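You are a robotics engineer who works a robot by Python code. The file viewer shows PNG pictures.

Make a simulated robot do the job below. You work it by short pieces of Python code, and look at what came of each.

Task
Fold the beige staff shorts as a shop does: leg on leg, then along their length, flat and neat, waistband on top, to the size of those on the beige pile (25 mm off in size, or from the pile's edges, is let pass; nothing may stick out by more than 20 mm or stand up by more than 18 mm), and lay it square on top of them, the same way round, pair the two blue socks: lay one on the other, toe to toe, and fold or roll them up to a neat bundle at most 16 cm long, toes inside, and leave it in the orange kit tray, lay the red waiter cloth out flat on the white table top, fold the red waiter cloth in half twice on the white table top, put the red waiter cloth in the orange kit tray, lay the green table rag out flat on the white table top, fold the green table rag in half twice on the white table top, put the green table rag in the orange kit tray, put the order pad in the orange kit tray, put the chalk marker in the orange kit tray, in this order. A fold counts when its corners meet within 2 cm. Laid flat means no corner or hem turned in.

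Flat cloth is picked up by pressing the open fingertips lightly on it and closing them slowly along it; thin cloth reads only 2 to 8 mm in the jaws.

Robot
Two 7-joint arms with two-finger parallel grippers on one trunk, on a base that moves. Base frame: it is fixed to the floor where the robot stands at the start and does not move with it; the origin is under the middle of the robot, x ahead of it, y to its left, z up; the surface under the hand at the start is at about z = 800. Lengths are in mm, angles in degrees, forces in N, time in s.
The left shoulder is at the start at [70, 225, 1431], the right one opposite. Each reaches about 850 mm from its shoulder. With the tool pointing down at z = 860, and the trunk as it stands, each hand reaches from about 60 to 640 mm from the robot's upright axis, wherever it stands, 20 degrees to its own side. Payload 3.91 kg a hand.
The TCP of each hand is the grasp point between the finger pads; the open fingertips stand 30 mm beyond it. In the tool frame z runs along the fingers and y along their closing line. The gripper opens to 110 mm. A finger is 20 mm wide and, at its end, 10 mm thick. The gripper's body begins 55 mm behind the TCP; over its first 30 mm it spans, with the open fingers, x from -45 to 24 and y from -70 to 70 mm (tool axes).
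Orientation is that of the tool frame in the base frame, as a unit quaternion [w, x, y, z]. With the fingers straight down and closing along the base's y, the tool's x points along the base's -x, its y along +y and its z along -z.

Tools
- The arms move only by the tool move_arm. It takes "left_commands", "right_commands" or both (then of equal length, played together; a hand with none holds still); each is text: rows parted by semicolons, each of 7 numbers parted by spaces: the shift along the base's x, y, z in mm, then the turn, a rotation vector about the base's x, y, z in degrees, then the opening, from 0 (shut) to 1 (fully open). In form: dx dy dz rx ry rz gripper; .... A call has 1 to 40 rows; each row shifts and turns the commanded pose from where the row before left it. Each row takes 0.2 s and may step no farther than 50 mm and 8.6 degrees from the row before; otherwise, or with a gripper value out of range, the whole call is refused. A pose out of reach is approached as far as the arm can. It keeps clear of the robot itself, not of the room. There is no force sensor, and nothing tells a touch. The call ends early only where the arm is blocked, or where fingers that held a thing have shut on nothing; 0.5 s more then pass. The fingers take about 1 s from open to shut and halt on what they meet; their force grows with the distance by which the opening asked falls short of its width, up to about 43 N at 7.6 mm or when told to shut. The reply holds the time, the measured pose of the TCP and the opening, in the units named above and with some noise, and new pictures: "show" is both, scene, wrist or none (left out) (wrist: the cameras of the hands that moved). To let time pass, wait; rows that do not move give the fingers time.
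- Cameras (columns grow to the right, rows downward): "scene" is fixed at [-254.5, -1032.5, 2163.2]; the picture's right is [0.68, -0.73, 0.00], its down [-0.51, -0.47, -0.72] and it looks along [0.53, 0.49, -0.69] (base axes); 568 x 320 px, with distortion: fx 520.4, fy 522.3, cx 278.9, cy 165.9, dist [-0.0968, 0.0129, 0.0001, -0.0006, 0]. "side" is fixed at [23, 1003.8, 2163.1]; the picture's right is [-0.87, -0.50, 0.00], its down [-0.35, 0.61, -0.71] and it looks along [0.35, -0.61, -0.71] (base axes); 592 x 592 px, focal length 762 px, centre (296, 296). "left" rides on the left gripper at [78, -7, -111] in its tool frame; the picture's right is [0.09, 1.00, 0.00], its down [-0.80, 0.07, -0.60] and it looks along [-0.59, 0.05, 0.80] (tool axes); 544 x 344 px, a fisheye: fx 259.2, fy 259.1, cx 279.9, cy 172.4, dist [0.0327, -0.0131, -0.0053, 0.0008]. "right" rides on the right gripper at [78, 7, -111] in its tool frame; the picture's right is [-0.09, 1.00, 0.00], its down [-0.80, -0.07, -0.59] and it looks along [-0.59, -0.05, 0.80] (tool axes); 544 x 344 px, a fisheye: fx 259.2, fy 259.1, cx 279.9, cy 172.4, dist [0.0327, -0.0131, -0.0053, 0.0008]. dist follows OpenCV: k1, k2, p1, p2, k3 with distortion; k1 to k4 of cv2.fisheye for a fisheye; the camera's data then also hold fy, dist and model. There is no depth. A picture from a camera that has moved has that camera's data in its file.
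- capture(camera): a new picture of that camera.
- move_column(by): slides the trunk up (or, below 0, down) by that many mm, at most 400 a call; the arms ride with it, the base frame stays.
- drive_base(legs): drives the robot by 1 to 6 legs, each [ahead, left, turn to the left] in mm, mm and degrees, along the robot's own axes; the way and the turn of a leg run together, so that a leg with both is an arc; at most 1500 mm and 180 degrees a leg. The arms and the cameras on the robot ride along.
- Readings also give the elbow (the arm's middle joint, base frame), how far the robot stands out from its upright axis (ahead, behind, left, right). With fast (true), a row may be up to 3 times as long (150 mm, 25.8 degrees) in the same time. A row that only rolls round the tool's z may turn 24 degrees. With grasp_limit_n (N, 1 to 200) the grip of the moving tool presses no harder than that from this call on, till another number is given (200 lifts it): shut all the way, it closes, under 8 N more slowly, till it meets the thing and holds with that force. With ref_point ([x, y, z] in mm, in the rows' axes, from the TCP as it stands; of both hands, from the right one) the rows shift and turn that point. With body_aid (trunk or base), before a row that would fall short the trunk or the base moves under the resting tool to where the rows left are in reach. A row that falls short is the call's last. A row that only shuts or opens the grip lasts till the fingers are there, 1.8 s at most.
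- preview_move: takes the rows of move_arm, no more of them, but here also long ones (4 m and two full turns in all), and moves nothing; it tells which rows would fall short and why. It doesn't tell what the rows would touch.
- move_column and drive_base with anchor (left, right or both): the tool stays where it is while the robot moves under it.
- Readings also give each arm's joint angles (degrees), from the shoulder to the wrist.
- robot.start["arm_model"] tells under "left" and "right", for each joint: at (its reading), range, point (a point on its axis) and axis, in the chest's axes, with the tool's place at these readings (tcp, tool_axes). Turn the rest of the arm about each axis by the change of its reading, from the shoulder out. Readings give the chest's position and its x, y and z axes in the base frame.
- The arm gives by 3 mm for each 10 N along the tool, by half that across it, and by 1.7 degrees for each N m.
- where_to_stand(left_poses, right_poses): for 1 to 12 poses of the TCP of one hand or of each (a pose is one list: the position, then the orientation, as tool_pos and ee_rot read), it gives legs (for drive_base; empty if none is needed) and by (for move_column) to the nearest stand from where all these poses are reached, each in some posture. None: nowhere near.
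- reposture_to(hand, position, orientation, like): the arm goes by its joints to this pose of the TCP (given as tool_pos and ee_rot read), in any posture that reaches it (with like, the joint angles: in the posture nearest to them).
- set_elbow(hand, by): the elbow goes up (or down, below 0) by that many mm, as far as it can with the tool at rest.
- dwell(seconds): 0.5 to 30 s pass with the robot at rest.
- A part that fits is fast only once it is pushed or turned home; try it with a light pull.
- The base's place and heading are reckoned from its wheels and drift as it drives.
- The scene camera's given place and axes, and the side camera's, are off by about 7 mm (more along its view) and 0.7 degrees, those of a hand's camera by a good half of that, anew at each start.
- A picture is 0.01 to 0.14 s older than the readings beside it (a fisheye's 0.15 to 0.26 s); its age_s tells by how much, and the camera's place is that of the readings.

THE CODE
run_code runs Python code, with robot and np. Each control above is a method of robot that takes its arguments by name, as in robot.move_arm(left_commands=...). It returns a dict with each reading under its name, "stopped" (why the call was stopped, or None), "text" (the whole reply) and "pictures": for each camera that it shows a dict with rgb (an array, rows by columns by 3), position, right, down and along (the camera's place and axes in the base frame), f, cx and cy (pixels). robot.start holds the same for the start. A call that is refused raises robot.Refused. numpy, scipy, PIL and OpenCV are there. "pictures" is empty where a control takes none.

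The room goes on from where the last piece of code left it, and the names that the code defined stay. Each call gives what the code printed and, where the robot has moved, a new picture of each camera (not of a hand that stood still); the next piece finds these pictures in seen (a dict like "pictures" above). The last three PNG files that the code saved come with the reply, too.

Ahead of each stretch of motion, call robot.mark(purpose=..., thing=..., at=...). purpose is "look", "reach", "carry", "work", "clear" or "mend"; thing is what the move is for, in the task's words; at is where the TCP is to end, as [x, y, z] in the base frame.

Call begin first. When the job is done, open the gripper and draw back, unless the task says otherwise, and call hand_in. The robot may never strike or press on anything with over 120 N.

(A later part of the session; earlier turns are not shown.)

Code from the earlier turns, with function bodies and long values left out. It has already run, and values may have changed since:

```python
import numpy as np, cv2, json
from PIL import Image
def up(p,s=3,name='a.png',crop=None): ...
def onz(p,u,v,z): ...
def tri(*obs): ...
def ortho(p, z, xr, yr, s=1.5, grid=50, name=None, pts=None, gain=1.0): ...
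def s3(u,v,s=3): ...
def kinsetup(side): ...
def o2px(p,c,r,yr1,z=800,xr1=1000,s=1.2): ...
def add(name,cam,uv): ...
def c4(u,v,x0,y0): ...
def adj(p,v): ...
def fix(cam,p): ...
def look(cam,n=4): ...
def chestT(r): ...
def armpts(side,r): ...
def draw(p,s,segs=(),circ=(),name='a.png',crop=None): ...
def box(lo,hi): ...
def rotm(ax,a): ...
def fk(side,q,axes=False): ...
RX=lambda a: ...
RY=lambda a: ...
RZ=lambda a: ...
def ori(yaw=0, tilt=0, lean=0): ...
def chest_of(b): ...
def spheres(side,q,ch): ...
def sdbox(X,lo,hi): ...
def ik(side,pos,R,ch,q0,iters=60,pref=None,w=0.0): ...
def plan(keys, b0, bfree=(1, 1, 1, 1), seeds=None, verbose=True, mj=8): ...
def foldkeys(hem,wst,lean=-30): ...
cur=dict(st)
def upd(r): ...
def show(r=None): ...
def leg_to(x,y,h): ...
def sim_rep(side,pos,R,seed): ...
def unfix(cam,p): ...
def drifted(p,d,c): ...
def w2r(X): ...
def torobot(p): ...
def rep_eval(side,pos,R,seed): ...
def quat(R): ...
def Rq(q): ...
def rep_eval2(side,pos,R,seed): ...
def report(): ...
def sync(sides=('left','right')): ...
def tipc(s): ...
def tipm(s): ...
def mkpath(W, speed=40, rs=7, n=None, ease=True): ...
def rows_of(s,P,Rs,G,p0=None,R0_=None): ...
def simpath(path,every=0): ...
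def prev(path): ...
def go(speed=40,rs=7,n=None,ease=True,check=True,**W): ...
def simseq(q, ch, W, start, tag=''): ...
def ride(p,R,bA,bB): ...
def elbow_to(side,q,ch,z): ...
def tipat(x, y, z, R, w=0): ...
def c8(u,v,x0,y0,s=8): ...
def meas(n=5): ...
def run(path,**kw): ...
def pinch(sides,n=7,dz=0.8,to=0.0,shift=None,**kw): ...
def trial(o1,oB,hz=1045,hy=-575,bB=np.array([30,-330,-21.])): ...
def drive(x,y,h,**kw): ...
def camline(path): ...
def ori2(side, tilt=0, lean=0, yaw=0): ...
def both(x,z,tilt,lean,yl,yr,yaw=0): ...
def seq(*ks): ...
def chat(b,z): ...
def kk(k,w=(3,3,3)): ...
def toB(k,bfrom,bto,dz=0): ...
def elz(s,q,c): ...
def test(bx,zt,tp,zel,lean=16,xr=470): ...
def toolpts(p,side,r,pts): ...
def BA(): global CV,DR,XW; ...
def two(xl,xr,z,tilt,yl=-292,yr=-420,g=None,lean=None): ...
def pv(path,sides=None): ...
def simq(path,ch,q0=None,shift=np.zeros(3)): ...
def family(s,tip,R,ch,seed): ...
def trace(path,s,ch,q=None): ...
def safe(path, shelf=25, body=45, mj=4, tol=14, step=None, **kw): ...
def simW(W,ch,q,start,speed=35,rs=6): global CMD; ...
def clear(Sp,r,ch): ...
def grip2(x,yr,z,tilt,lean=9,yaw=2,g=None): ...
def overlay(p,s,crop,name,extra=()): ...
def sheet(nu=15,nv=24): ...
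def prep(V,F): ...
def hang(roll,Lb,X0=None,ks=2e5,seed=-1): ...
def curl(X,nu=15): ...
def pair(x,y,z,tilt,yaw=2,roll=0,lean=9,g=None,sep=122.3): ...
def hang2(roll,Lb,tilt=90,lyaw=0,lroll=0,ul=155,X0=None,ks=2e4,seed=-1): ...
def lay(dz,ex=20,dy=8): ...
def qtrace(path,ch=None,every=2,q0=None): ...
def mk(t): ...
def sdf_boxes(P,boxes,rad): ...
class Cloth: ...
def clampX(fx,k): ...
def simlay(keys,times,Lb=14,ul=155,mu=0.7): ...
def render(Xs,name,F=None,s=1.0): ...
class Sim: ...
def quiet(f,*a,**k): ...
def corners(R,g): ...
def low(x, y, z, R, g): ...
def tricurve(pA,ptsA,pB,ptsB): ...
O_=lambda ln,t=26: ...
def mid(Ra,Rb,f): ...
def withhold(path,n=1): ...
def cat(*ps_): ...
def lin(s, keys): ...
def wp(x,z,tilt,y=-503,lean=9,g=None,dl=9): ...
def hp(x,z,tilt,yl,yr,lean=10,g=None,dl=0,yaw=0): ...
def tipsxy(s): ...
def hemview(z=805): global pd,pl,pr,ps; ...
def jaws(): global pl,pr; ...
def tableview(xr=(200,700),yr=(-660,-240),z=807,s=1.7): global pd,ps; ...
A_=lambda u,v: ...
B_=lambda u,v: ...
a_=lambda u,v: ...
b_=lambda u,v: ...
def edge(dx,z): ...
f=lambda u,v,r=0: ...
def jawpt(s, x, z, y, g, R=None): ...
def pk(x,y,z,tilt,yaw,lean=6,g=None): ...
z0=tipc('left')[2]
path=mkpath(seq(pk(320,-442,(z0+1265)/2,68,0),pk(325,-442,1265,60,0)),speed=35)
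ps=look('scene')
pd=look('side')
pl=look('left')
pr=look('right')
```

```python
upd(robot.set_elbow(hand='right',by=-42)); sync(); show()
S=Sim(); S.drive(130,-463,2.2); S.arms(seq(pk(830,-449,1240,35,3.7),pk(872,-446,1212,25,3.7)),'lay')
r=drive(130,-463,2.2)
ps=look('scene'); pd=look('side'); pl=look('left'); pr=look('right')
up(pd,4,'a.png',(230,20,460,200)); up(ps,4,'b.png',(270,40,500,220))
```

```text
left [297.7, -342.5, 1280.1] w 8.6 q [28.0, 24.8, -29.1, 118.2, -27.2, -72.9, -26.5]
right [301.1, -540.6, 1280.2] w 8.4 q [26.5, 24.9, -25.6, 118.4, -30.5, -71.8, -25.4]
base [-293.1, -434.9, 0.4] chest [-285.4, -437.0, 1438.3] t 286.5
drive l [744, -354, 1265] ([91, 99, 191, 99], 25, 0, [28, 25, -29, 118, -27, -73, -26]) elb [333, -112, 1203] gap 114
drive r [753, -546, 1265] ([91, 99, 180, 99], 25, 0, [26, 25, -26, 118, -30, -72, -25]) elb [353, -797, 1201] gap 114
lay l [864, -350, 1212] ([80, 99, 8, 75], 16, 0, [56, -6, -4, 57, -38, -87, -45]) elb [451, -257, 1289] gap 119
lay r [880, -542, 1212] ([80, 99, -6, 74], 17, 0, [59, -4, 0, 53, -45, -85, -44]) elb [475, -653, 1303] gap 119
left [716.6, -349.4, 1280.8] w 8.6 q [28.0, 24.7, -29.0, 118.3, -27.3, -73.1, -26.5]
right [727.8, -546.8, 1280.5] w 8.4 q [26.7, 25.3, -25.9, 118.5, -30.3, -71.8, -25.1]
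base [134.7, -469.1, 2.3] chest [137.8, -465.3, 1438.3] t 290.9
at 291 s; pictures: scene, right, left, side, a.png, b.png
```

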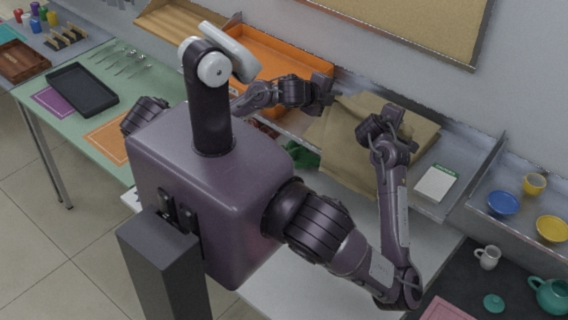

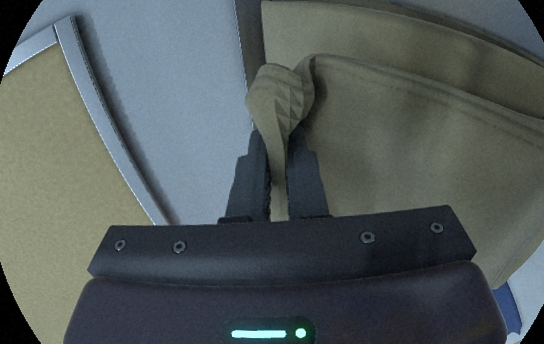

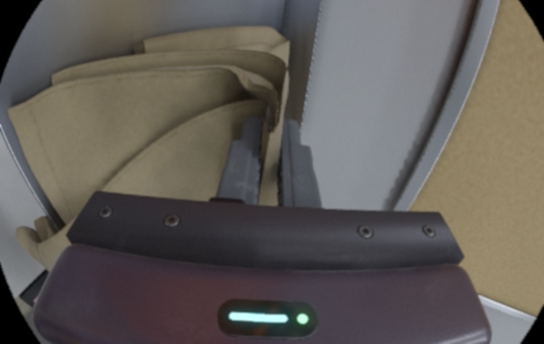

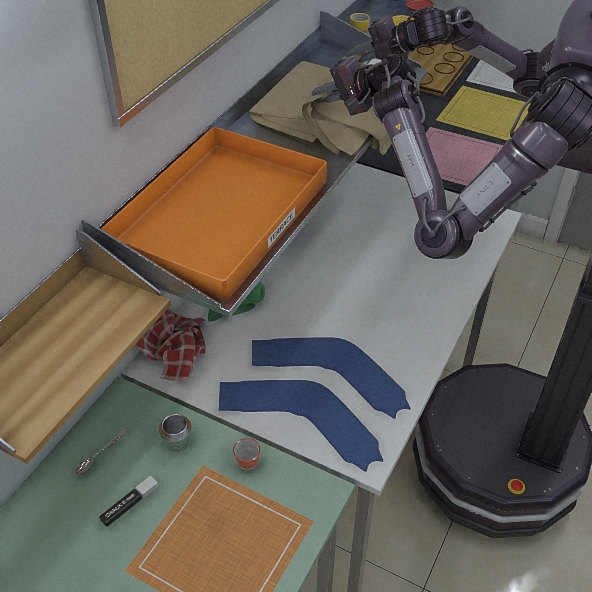

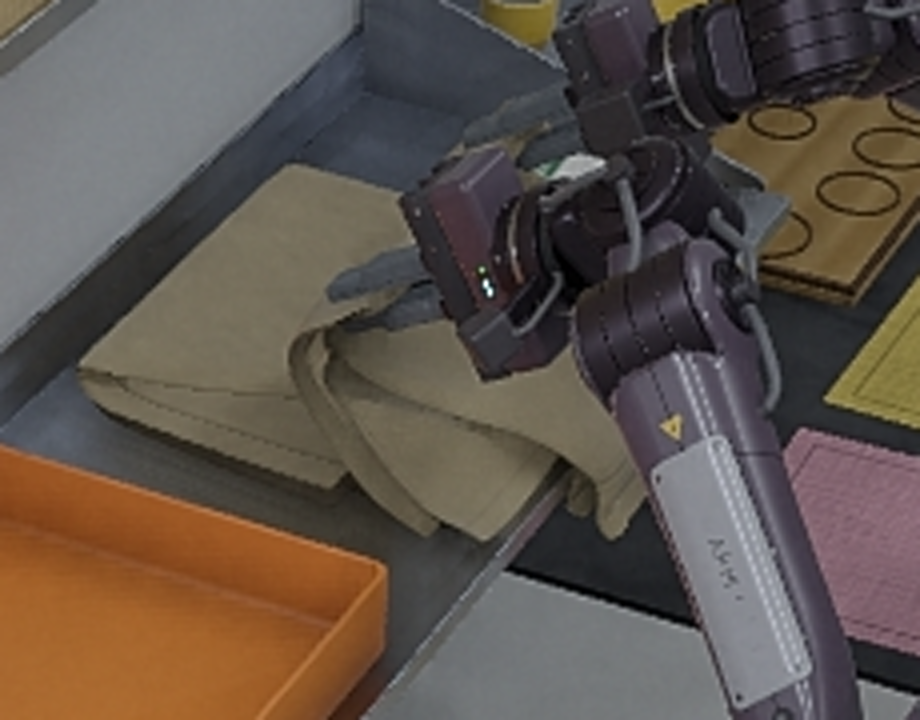

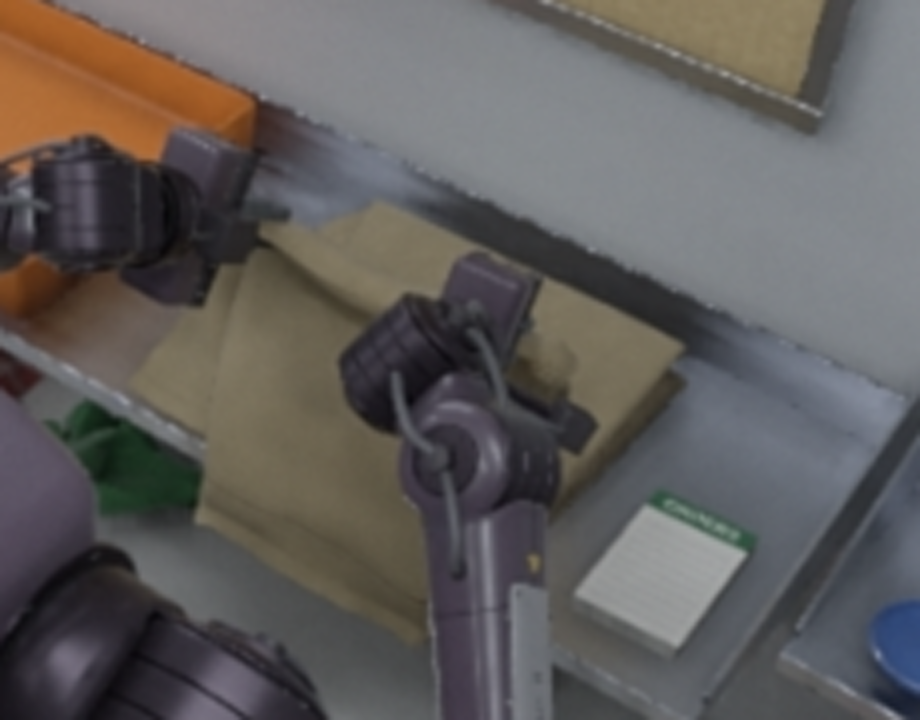

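```python
ims=[ortho(p,1185,(560,940),(-680,-250),1.8,50,gain=1.4,pts=[(910,-598),(902,-328),(704,-320),(712,-300),(641,-421),(646,-614)]) for p in(pl,pr)]
Image.fromarray(np.hstack(ims)).save('a.png')
overlay(pd,5,(280,50,400,150),'b.png'); overlay(ps,5,(300,70,460,170),'c.png')
```

```text
at 291 s; pictures: a.png, b.png, c.png
```

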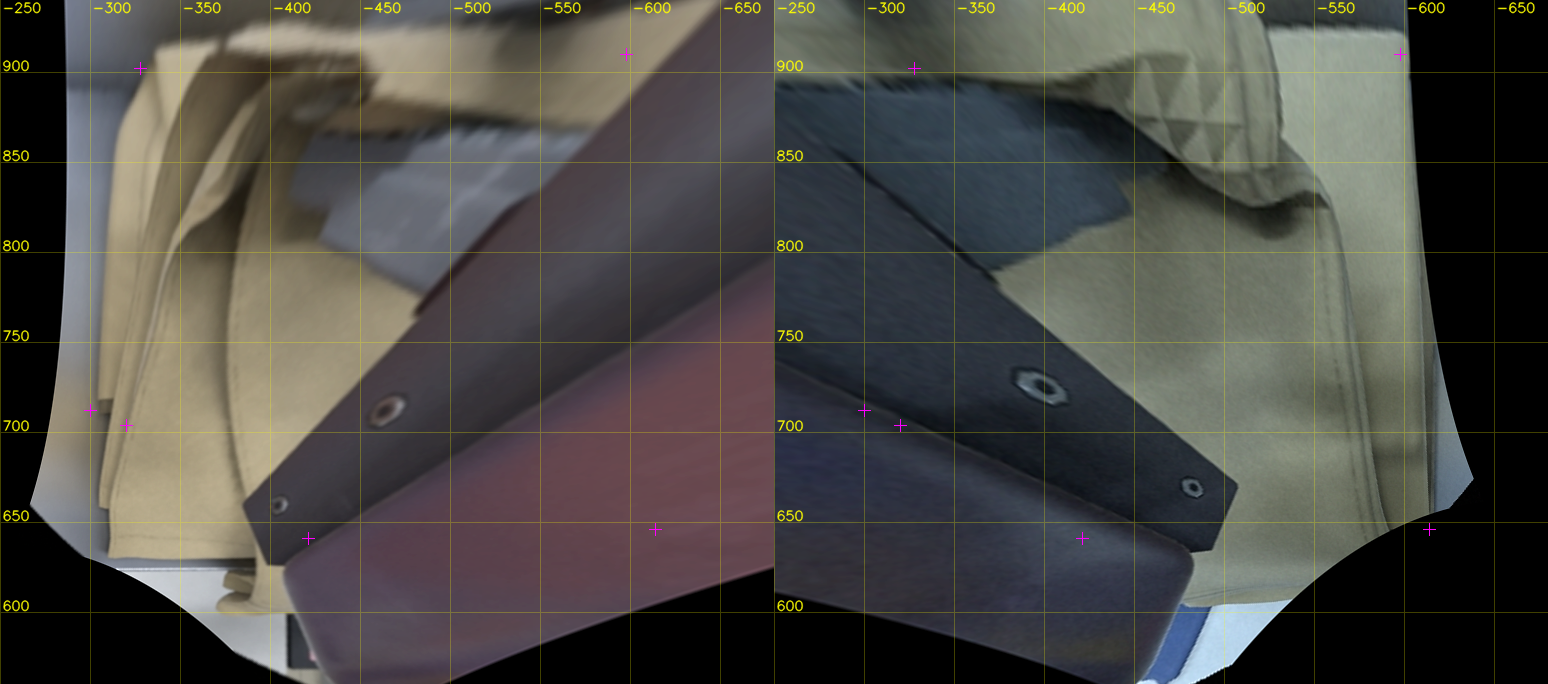

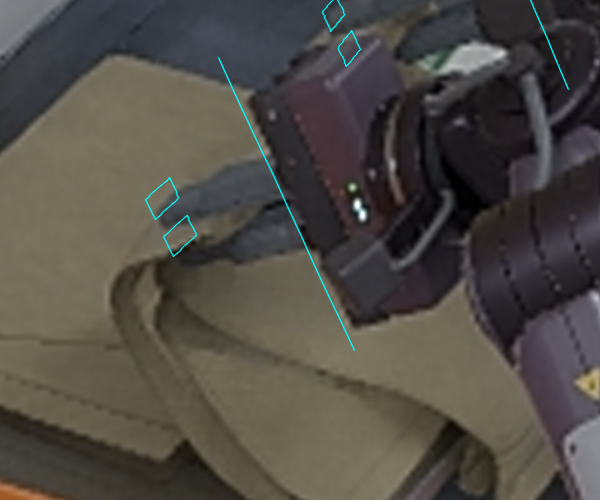

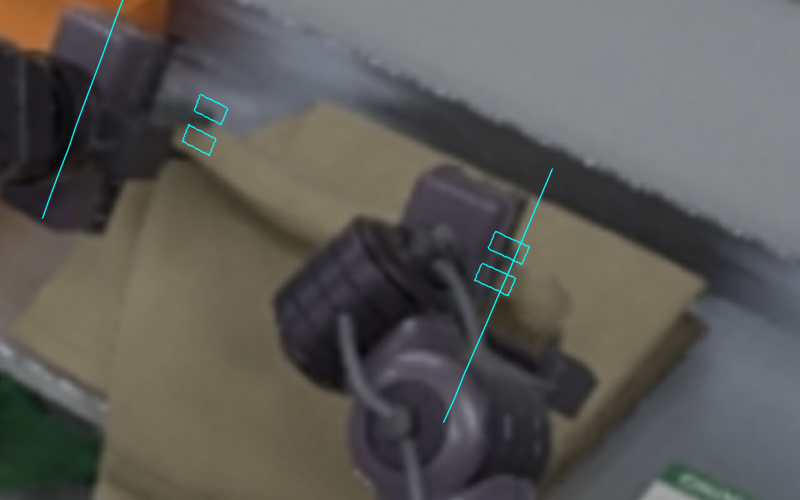

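```python
path=mkpath(seq(pk(775,-464,1250,50,3.7),pk(815,-461,1232,38,3.9),pk(848,-457,1220,29,3.9)),speed=16,rs=5)
safe(path)
ps=look('scene'); pd=look('side'); pl=look('left'); pr=look('right')
PILE=[(919,-601),(911,-333),(713,-324),(721,-304),(650,-425),(655,-617)]
ims=[ortho(p,1197,(560,940),(-680,-250),1.8,50,gain=1.4,pts=PILE) for p in(pl,pr)]
Image.fromarray(np.hstack(ims)).save('a.png')
up(pd,4,'b.png',(230,20,460,200)); up(ps,4,'c.png',(270,40,500,220))
```

```text
left tip [ 839.3 -361.6 1221.1] err [-0.7 -0.4  1.1] w 8.6 q [48, -8, -5, 73, -38, -92, -44]
right tip [ 855.4 -552.9 1220.1] err [-0.6 -0.2  0.1] w 8.4 q [50, -6, 4, 70, -52, -91, -42]
at 293 s; pictures: scene, right, left, side, a.png, b.png, c.png
```

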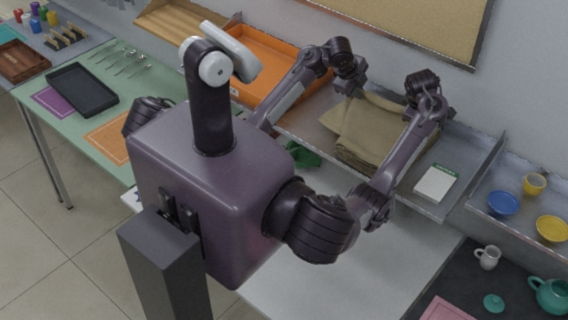

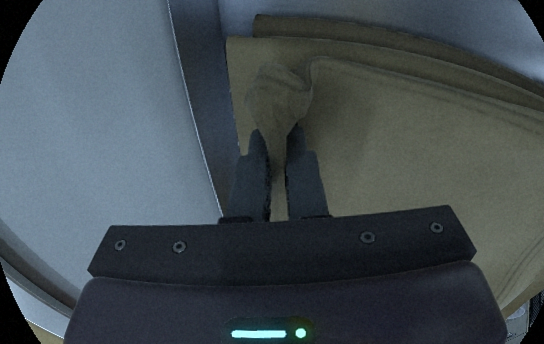

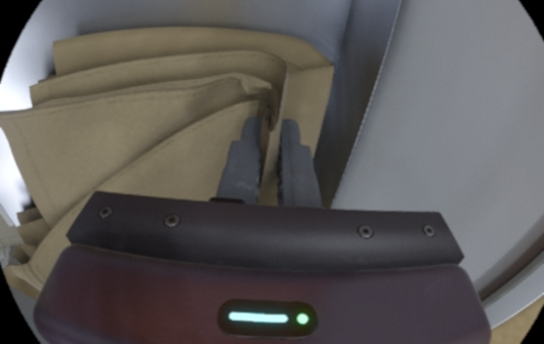

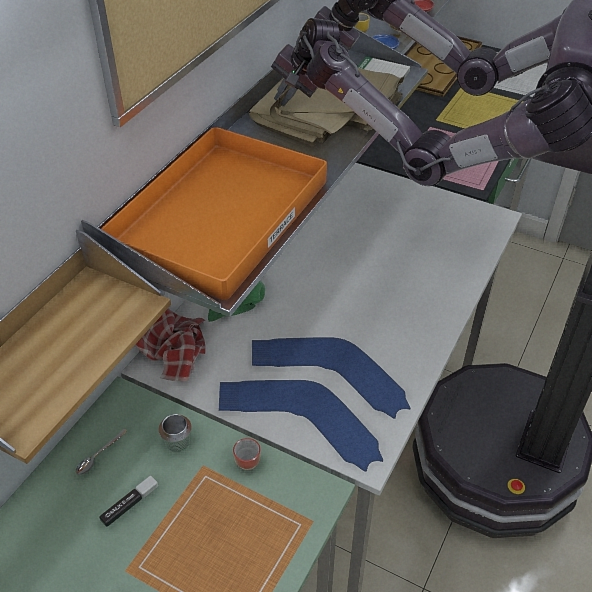

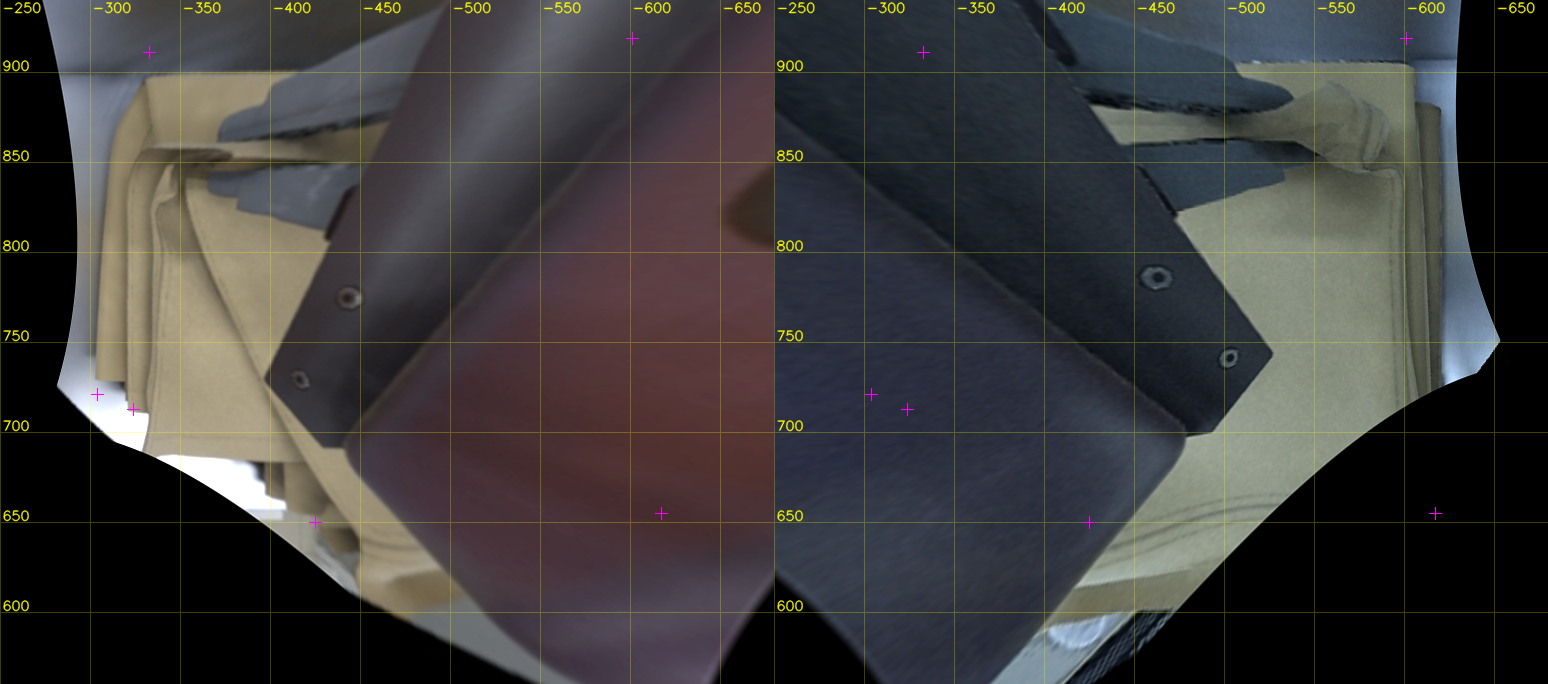

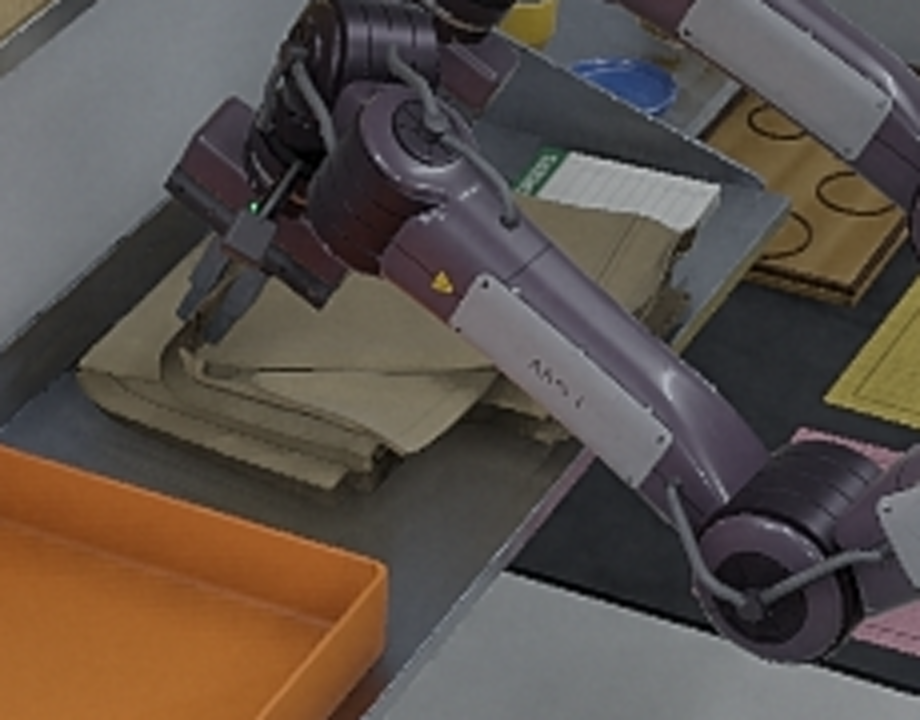

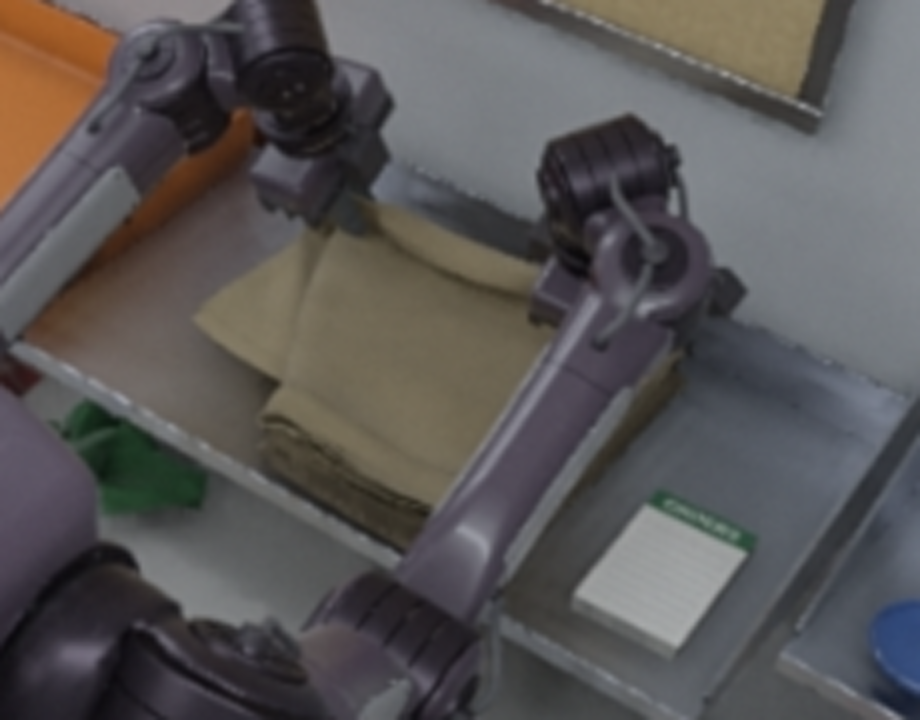

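```python
PW=[(910,-598),(902,-328),(704,-320),(712,-300),(641,-421),(646,-614)]
ims=[ortho(p,1203,(560,940),(-680,-250),1.8,50,gain=1.4,pts=PW) for p in(ps,pd)]
Image.fromarray(np.hstack(ims)).save('a.png')
for z in(1180,1185,1190): print(z,onz(pr,227,37.5,z).round(),onz(pl,334,66,z).round())
print('hem inner leg',tri((pl,0,117),(pd,332.5,133))); 
pdo=dict(pd); pdo['position']=np.array(pd['position'])+[9,-3,0]; pso=dict(ps); pso['position']=np.array(ps['position'])+[9,-3,0]
print('waist left',tri((pso,338.5,136),(pl,8,268)))
print('waist right', onz(pd,403.5,75,1205), onz(pd,403.5,75,1210))
up(pl,5,'b.png',(0,20,130,310))
```

```text
1180 [ 917. -599. 1180.] [ 913. -337. 1180.]
1185 [ 913. -600. 1185.] [ 909. -336. 1185.]
1190 [ 909. -602. 1190.] [ 904. -334. 1190.]
hem inner leg (array([ 683.5, -334.5, 1189.5]), [0.2, 0.2])
waist left (array([ 646.1, -426.5, 1220.8]), [5.7, 5.7])
waist right [ 638.92270526 -628.07929746 1205.        ] [ 635.7182799  -619.55853174 1210.        ]
at 293 s; pictures: a.png, b.png
```

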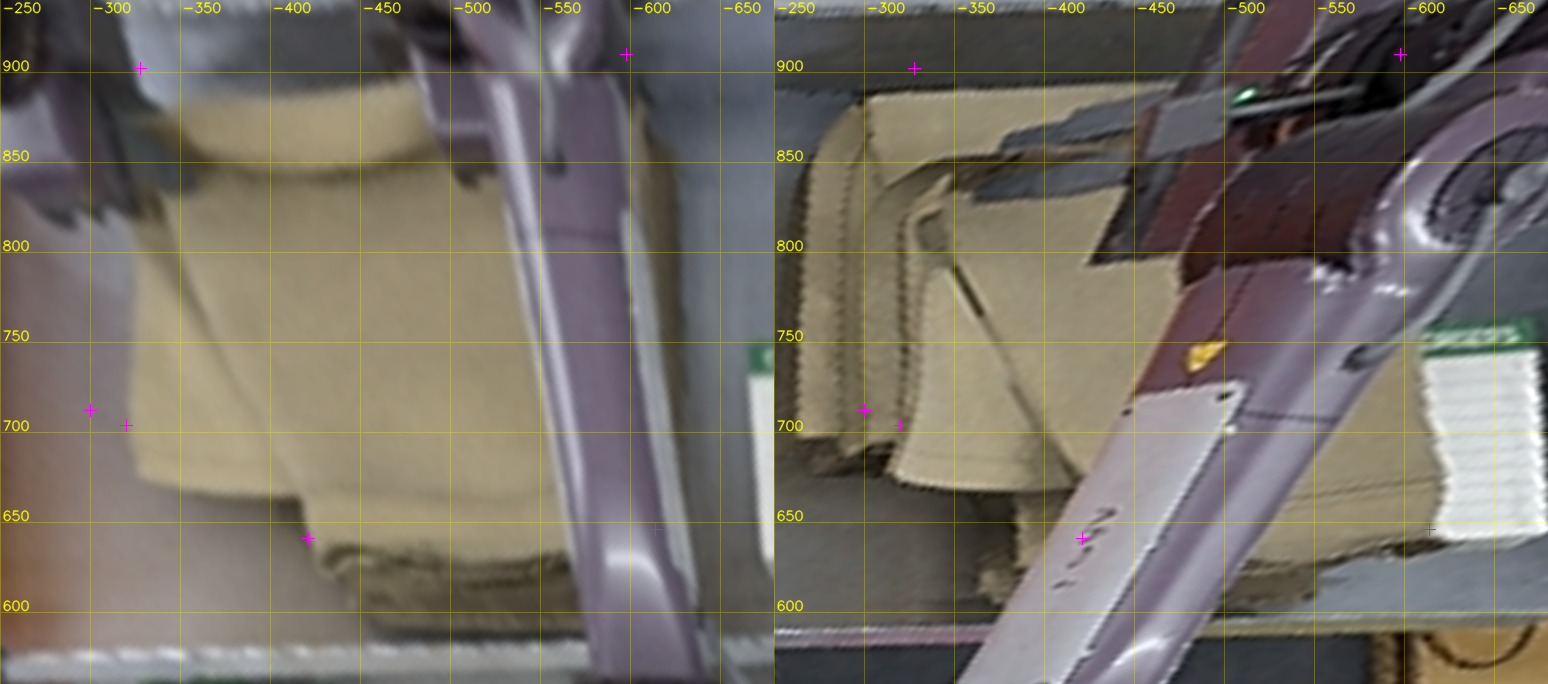

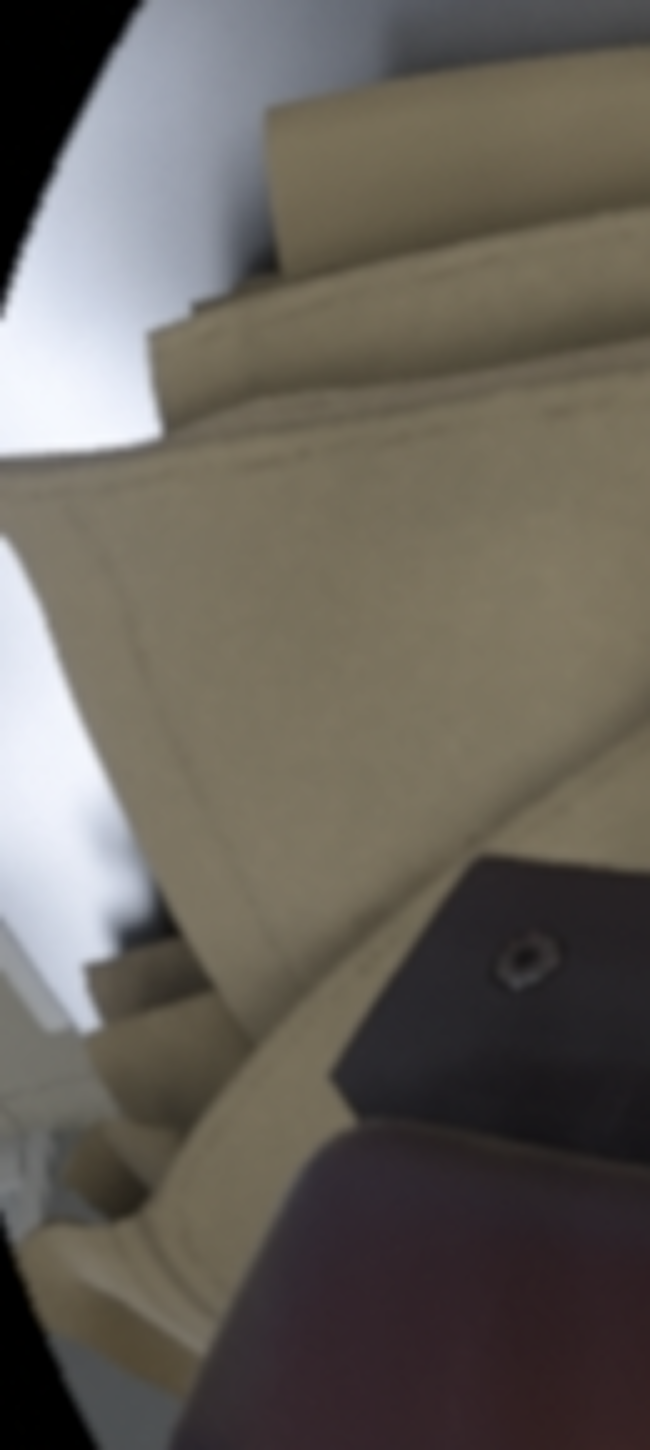

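```python
path=mkpath(seq(pk(869,-454,1214,23,3.6)),speed=9,rs=4)
safe(path)
ps=look('scene'); pd=look('side'); pl=look('left'); pr=look('right')
ims=[ortho(p,1190,(560,940),(-680,-250),1.8,50,gain=1.4,pts=PILE) for p in(pl,pr)]
Image.fromarray(np.hstack(ims)).save('a.png')
ims=[ortho(p,1203,(560,940),(-680,-250),1.8,50,gain=1.4,pts=PW) for p in(ps,pd)]
Image.fromarray(np.hstack(ims)).save('b.png')
```

```text
left tip [ 861.3 -358.  1214.1] err [-0.2  0.3  0. ] w 8.8 q [56, -9, -2, 59, -36, -91, -47]
right tip [ 876.5 -550.2 1214.1] err [ 0.  -0.4  0.1] w 8.4 q [58, -5, 4, 55, -47, -90, -44]
at 295 s; pictures: scene, right, left, side, a.png, b.png
```

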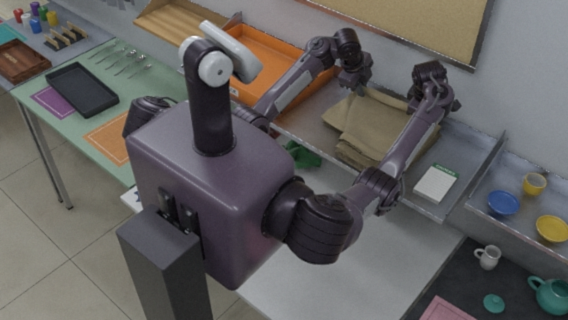

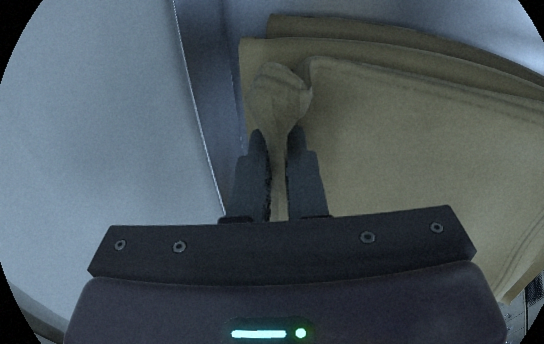

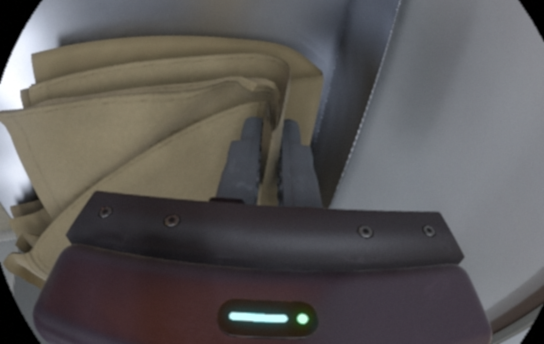

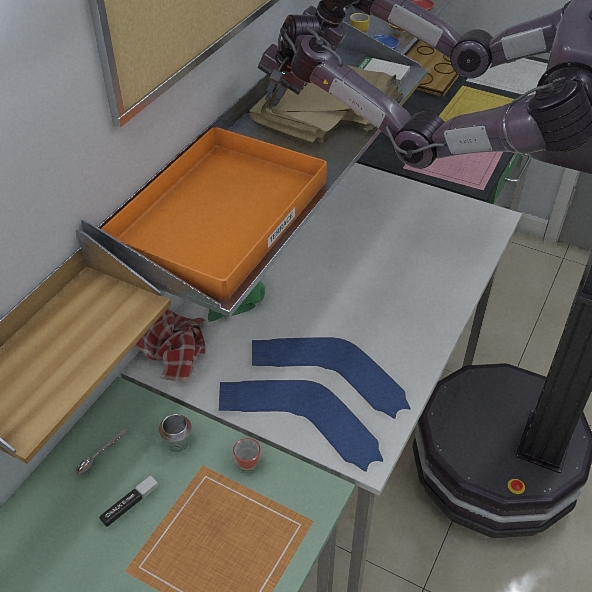

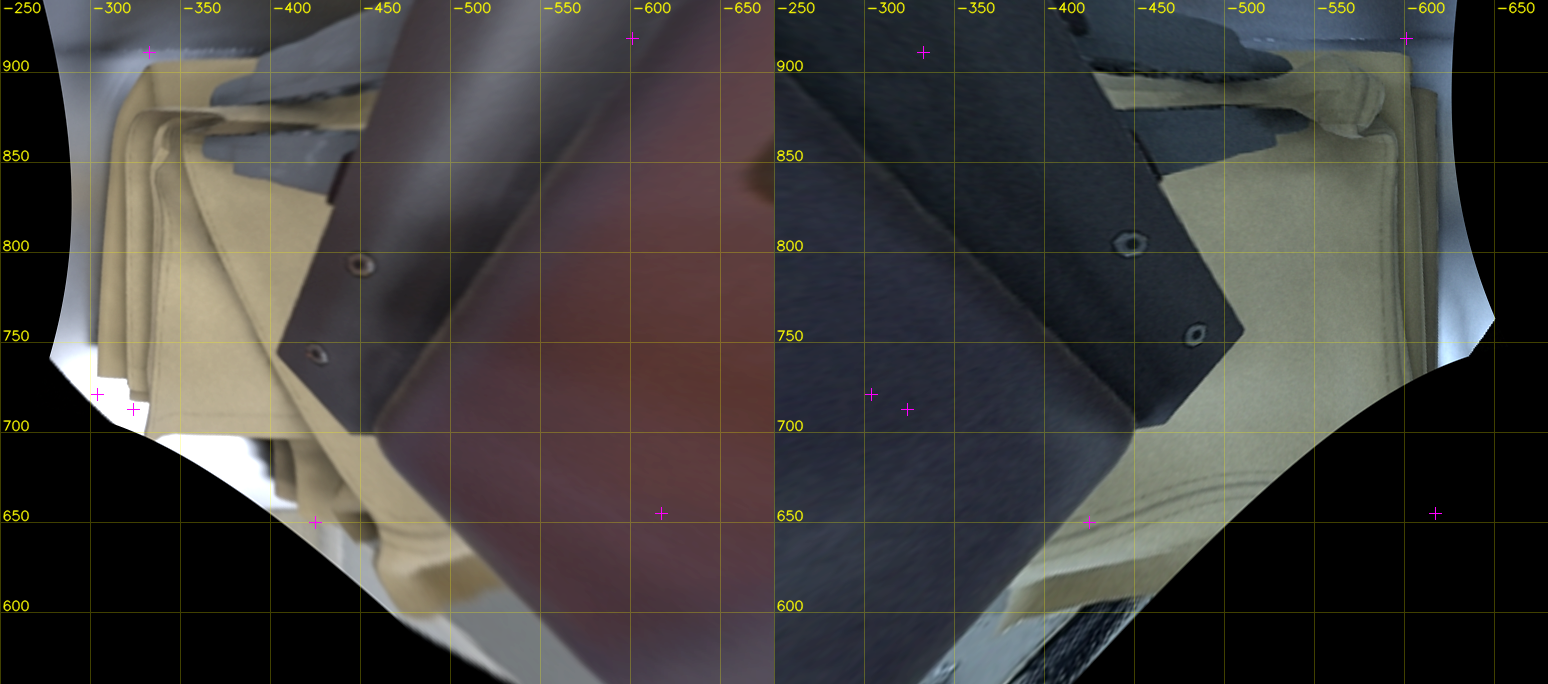

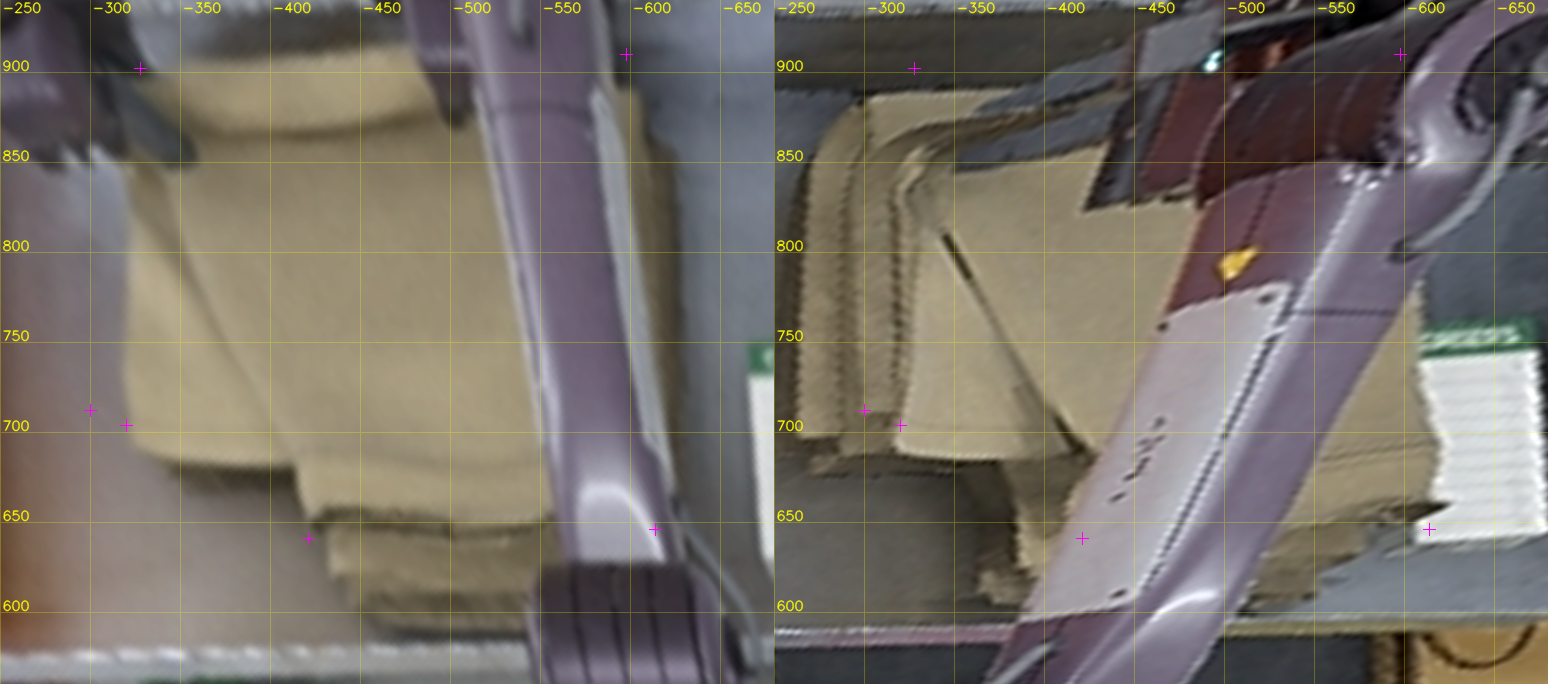

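```python
def pkn(xn,y,zn,tilt,yaw,g):
    # (xn,zn): inner tip of the near finger
    w=55*g; t=np.radians(tilt)
    return pk(xn+w*np.cos(t),y+w*np.cos(t)*np.radians(yaw),zn+w*np.sin(t),tilt,yaw,g=g)
robot.mark(purpose='clear',thing='beige staff shorts',at=[870,-454,1260])
ks=[(pkn(865,-454,1212.5,23,3.6,.09),1),(pkn(865,-454,1212.5,25,3.6,.28),3),(pkn(867,-454,1213,42,3.6,.46),4)]
path={}
for s in('left','right'): path.update(lin(s,[k[s]+(n,) for k,n in ks]))
for s in path:
    mx=max((P+30*R[:,2]+corners(R,g))[:,0].max() for P,R,g in zip(*path[s])); mb=max((P+R@np.array([x,y,-55]))[0] for P,R,g in zip(*path[s]) for x in(-45,24) for y in(-70,70)); print(s,mx,mb)
safe(withhold(path,1))
jaws(); ps=look('scene'); pd=look('side'); up(pd,5,'b.png',(230,20,420,160))
```

```text
left 904.5307321234709 899.3607886315725
right 920.8309945512427 917.2586242779381
left tip [ 877.7 -356.8 1230.1] err [-0.5  0.2  0.2] w 50.2 q [48, 1, -16, 74, -32, -76, -42]
right tip [ 893.  -548.5 1229.3] err [-0.3  0.  -0.6] w 50.4 q [48, 4, -11, 73, -42, -72, -40]
at 298 s; pictures: scene, right, left, side, a.png, b.png
```

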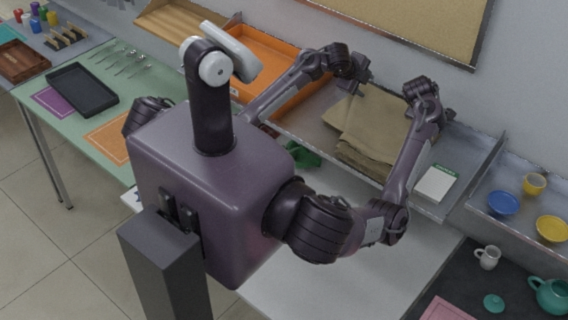

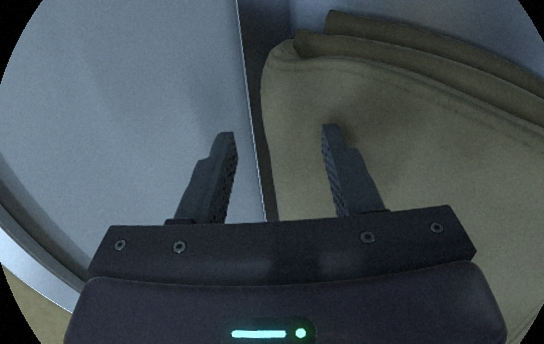

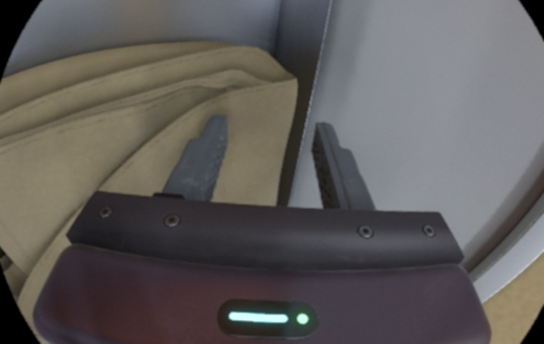

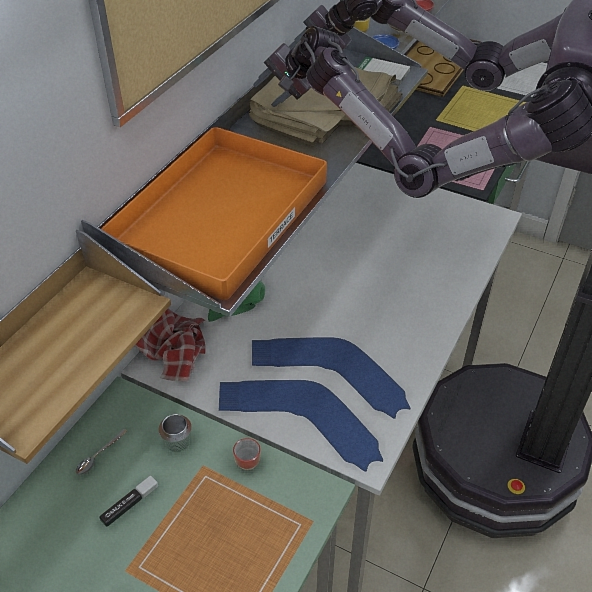

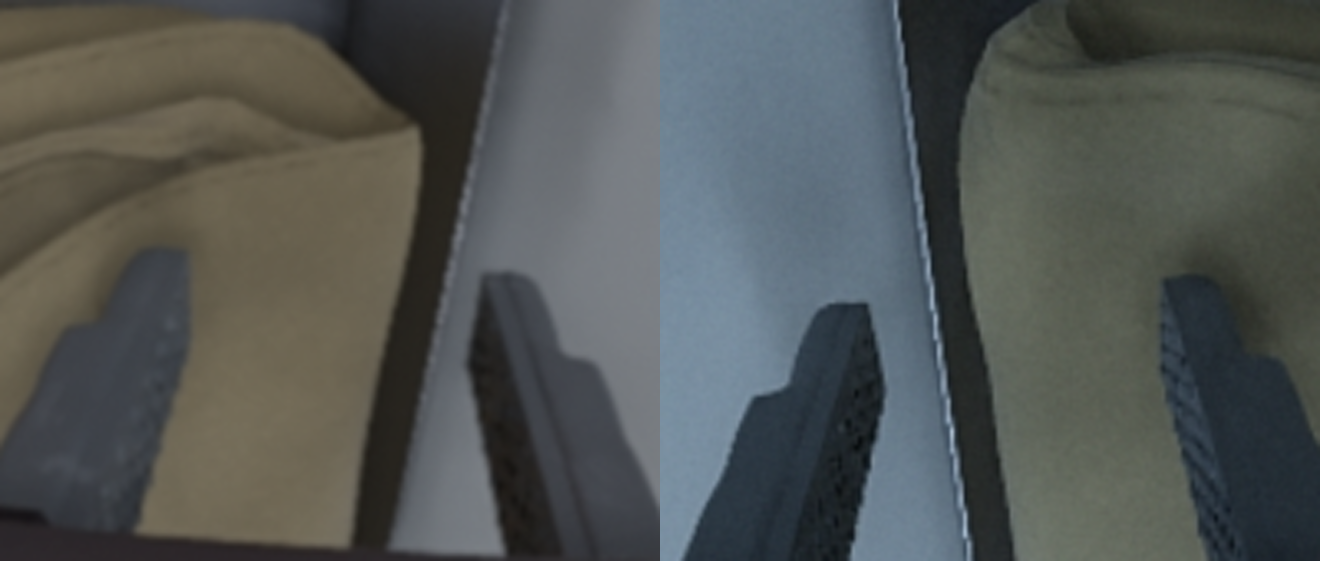

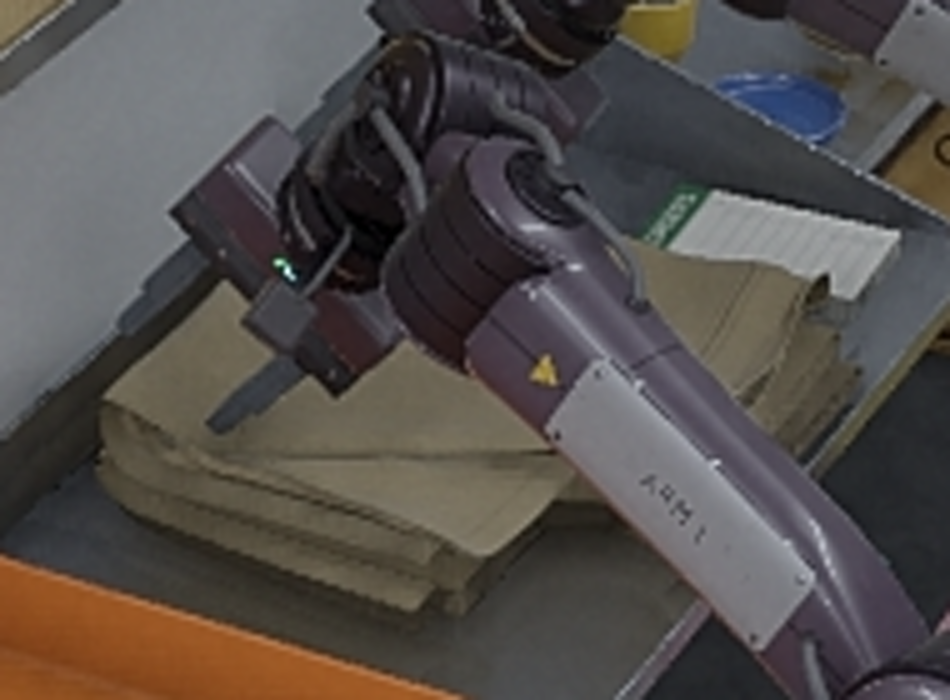

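```python
plA,prA=pl,pr
robot.mark(purpose='clear',thing='beige staff shorts',at=[700,-454,1300])
safe(mkpath(seq(pk(872,-454,1262,46,3.6),pk(790,-457,1292,50,3.0)),speed=35))
plB=look('left'); prB=look('right')
ims=[ortho(p,1200,(560,940),(-680,-250),1.8,50,gain=1.4,pts=PILE) for p in(plB,prB)]
Image.fromarray(np.hstack(ims)).save('a.png')
Image.fromarray(np.hstack([cv2.resize(p['rgb'][:240,a:b],None,fx=2.5,fy=2.5,interpolation=cv2.INTER_CUBIC) for p,a,b in((plB,0,320),(prB,224,544))])).save('b.png')
```

```text
left tip [ 782.5 -360.6 1292.4] err [-0.9  0.5  0.5] w 50.2 q [34, 0, -13, 104, -38, -87, -39]
right tip [ 795.1 -551.8 1291.4] err [-1.4  1.1 -0.6] w 50.4 q [34, -3, -3, 104, -52, -86, -37]
at 300 s; pictures: scene, right, left, side, a.png, b.png
```

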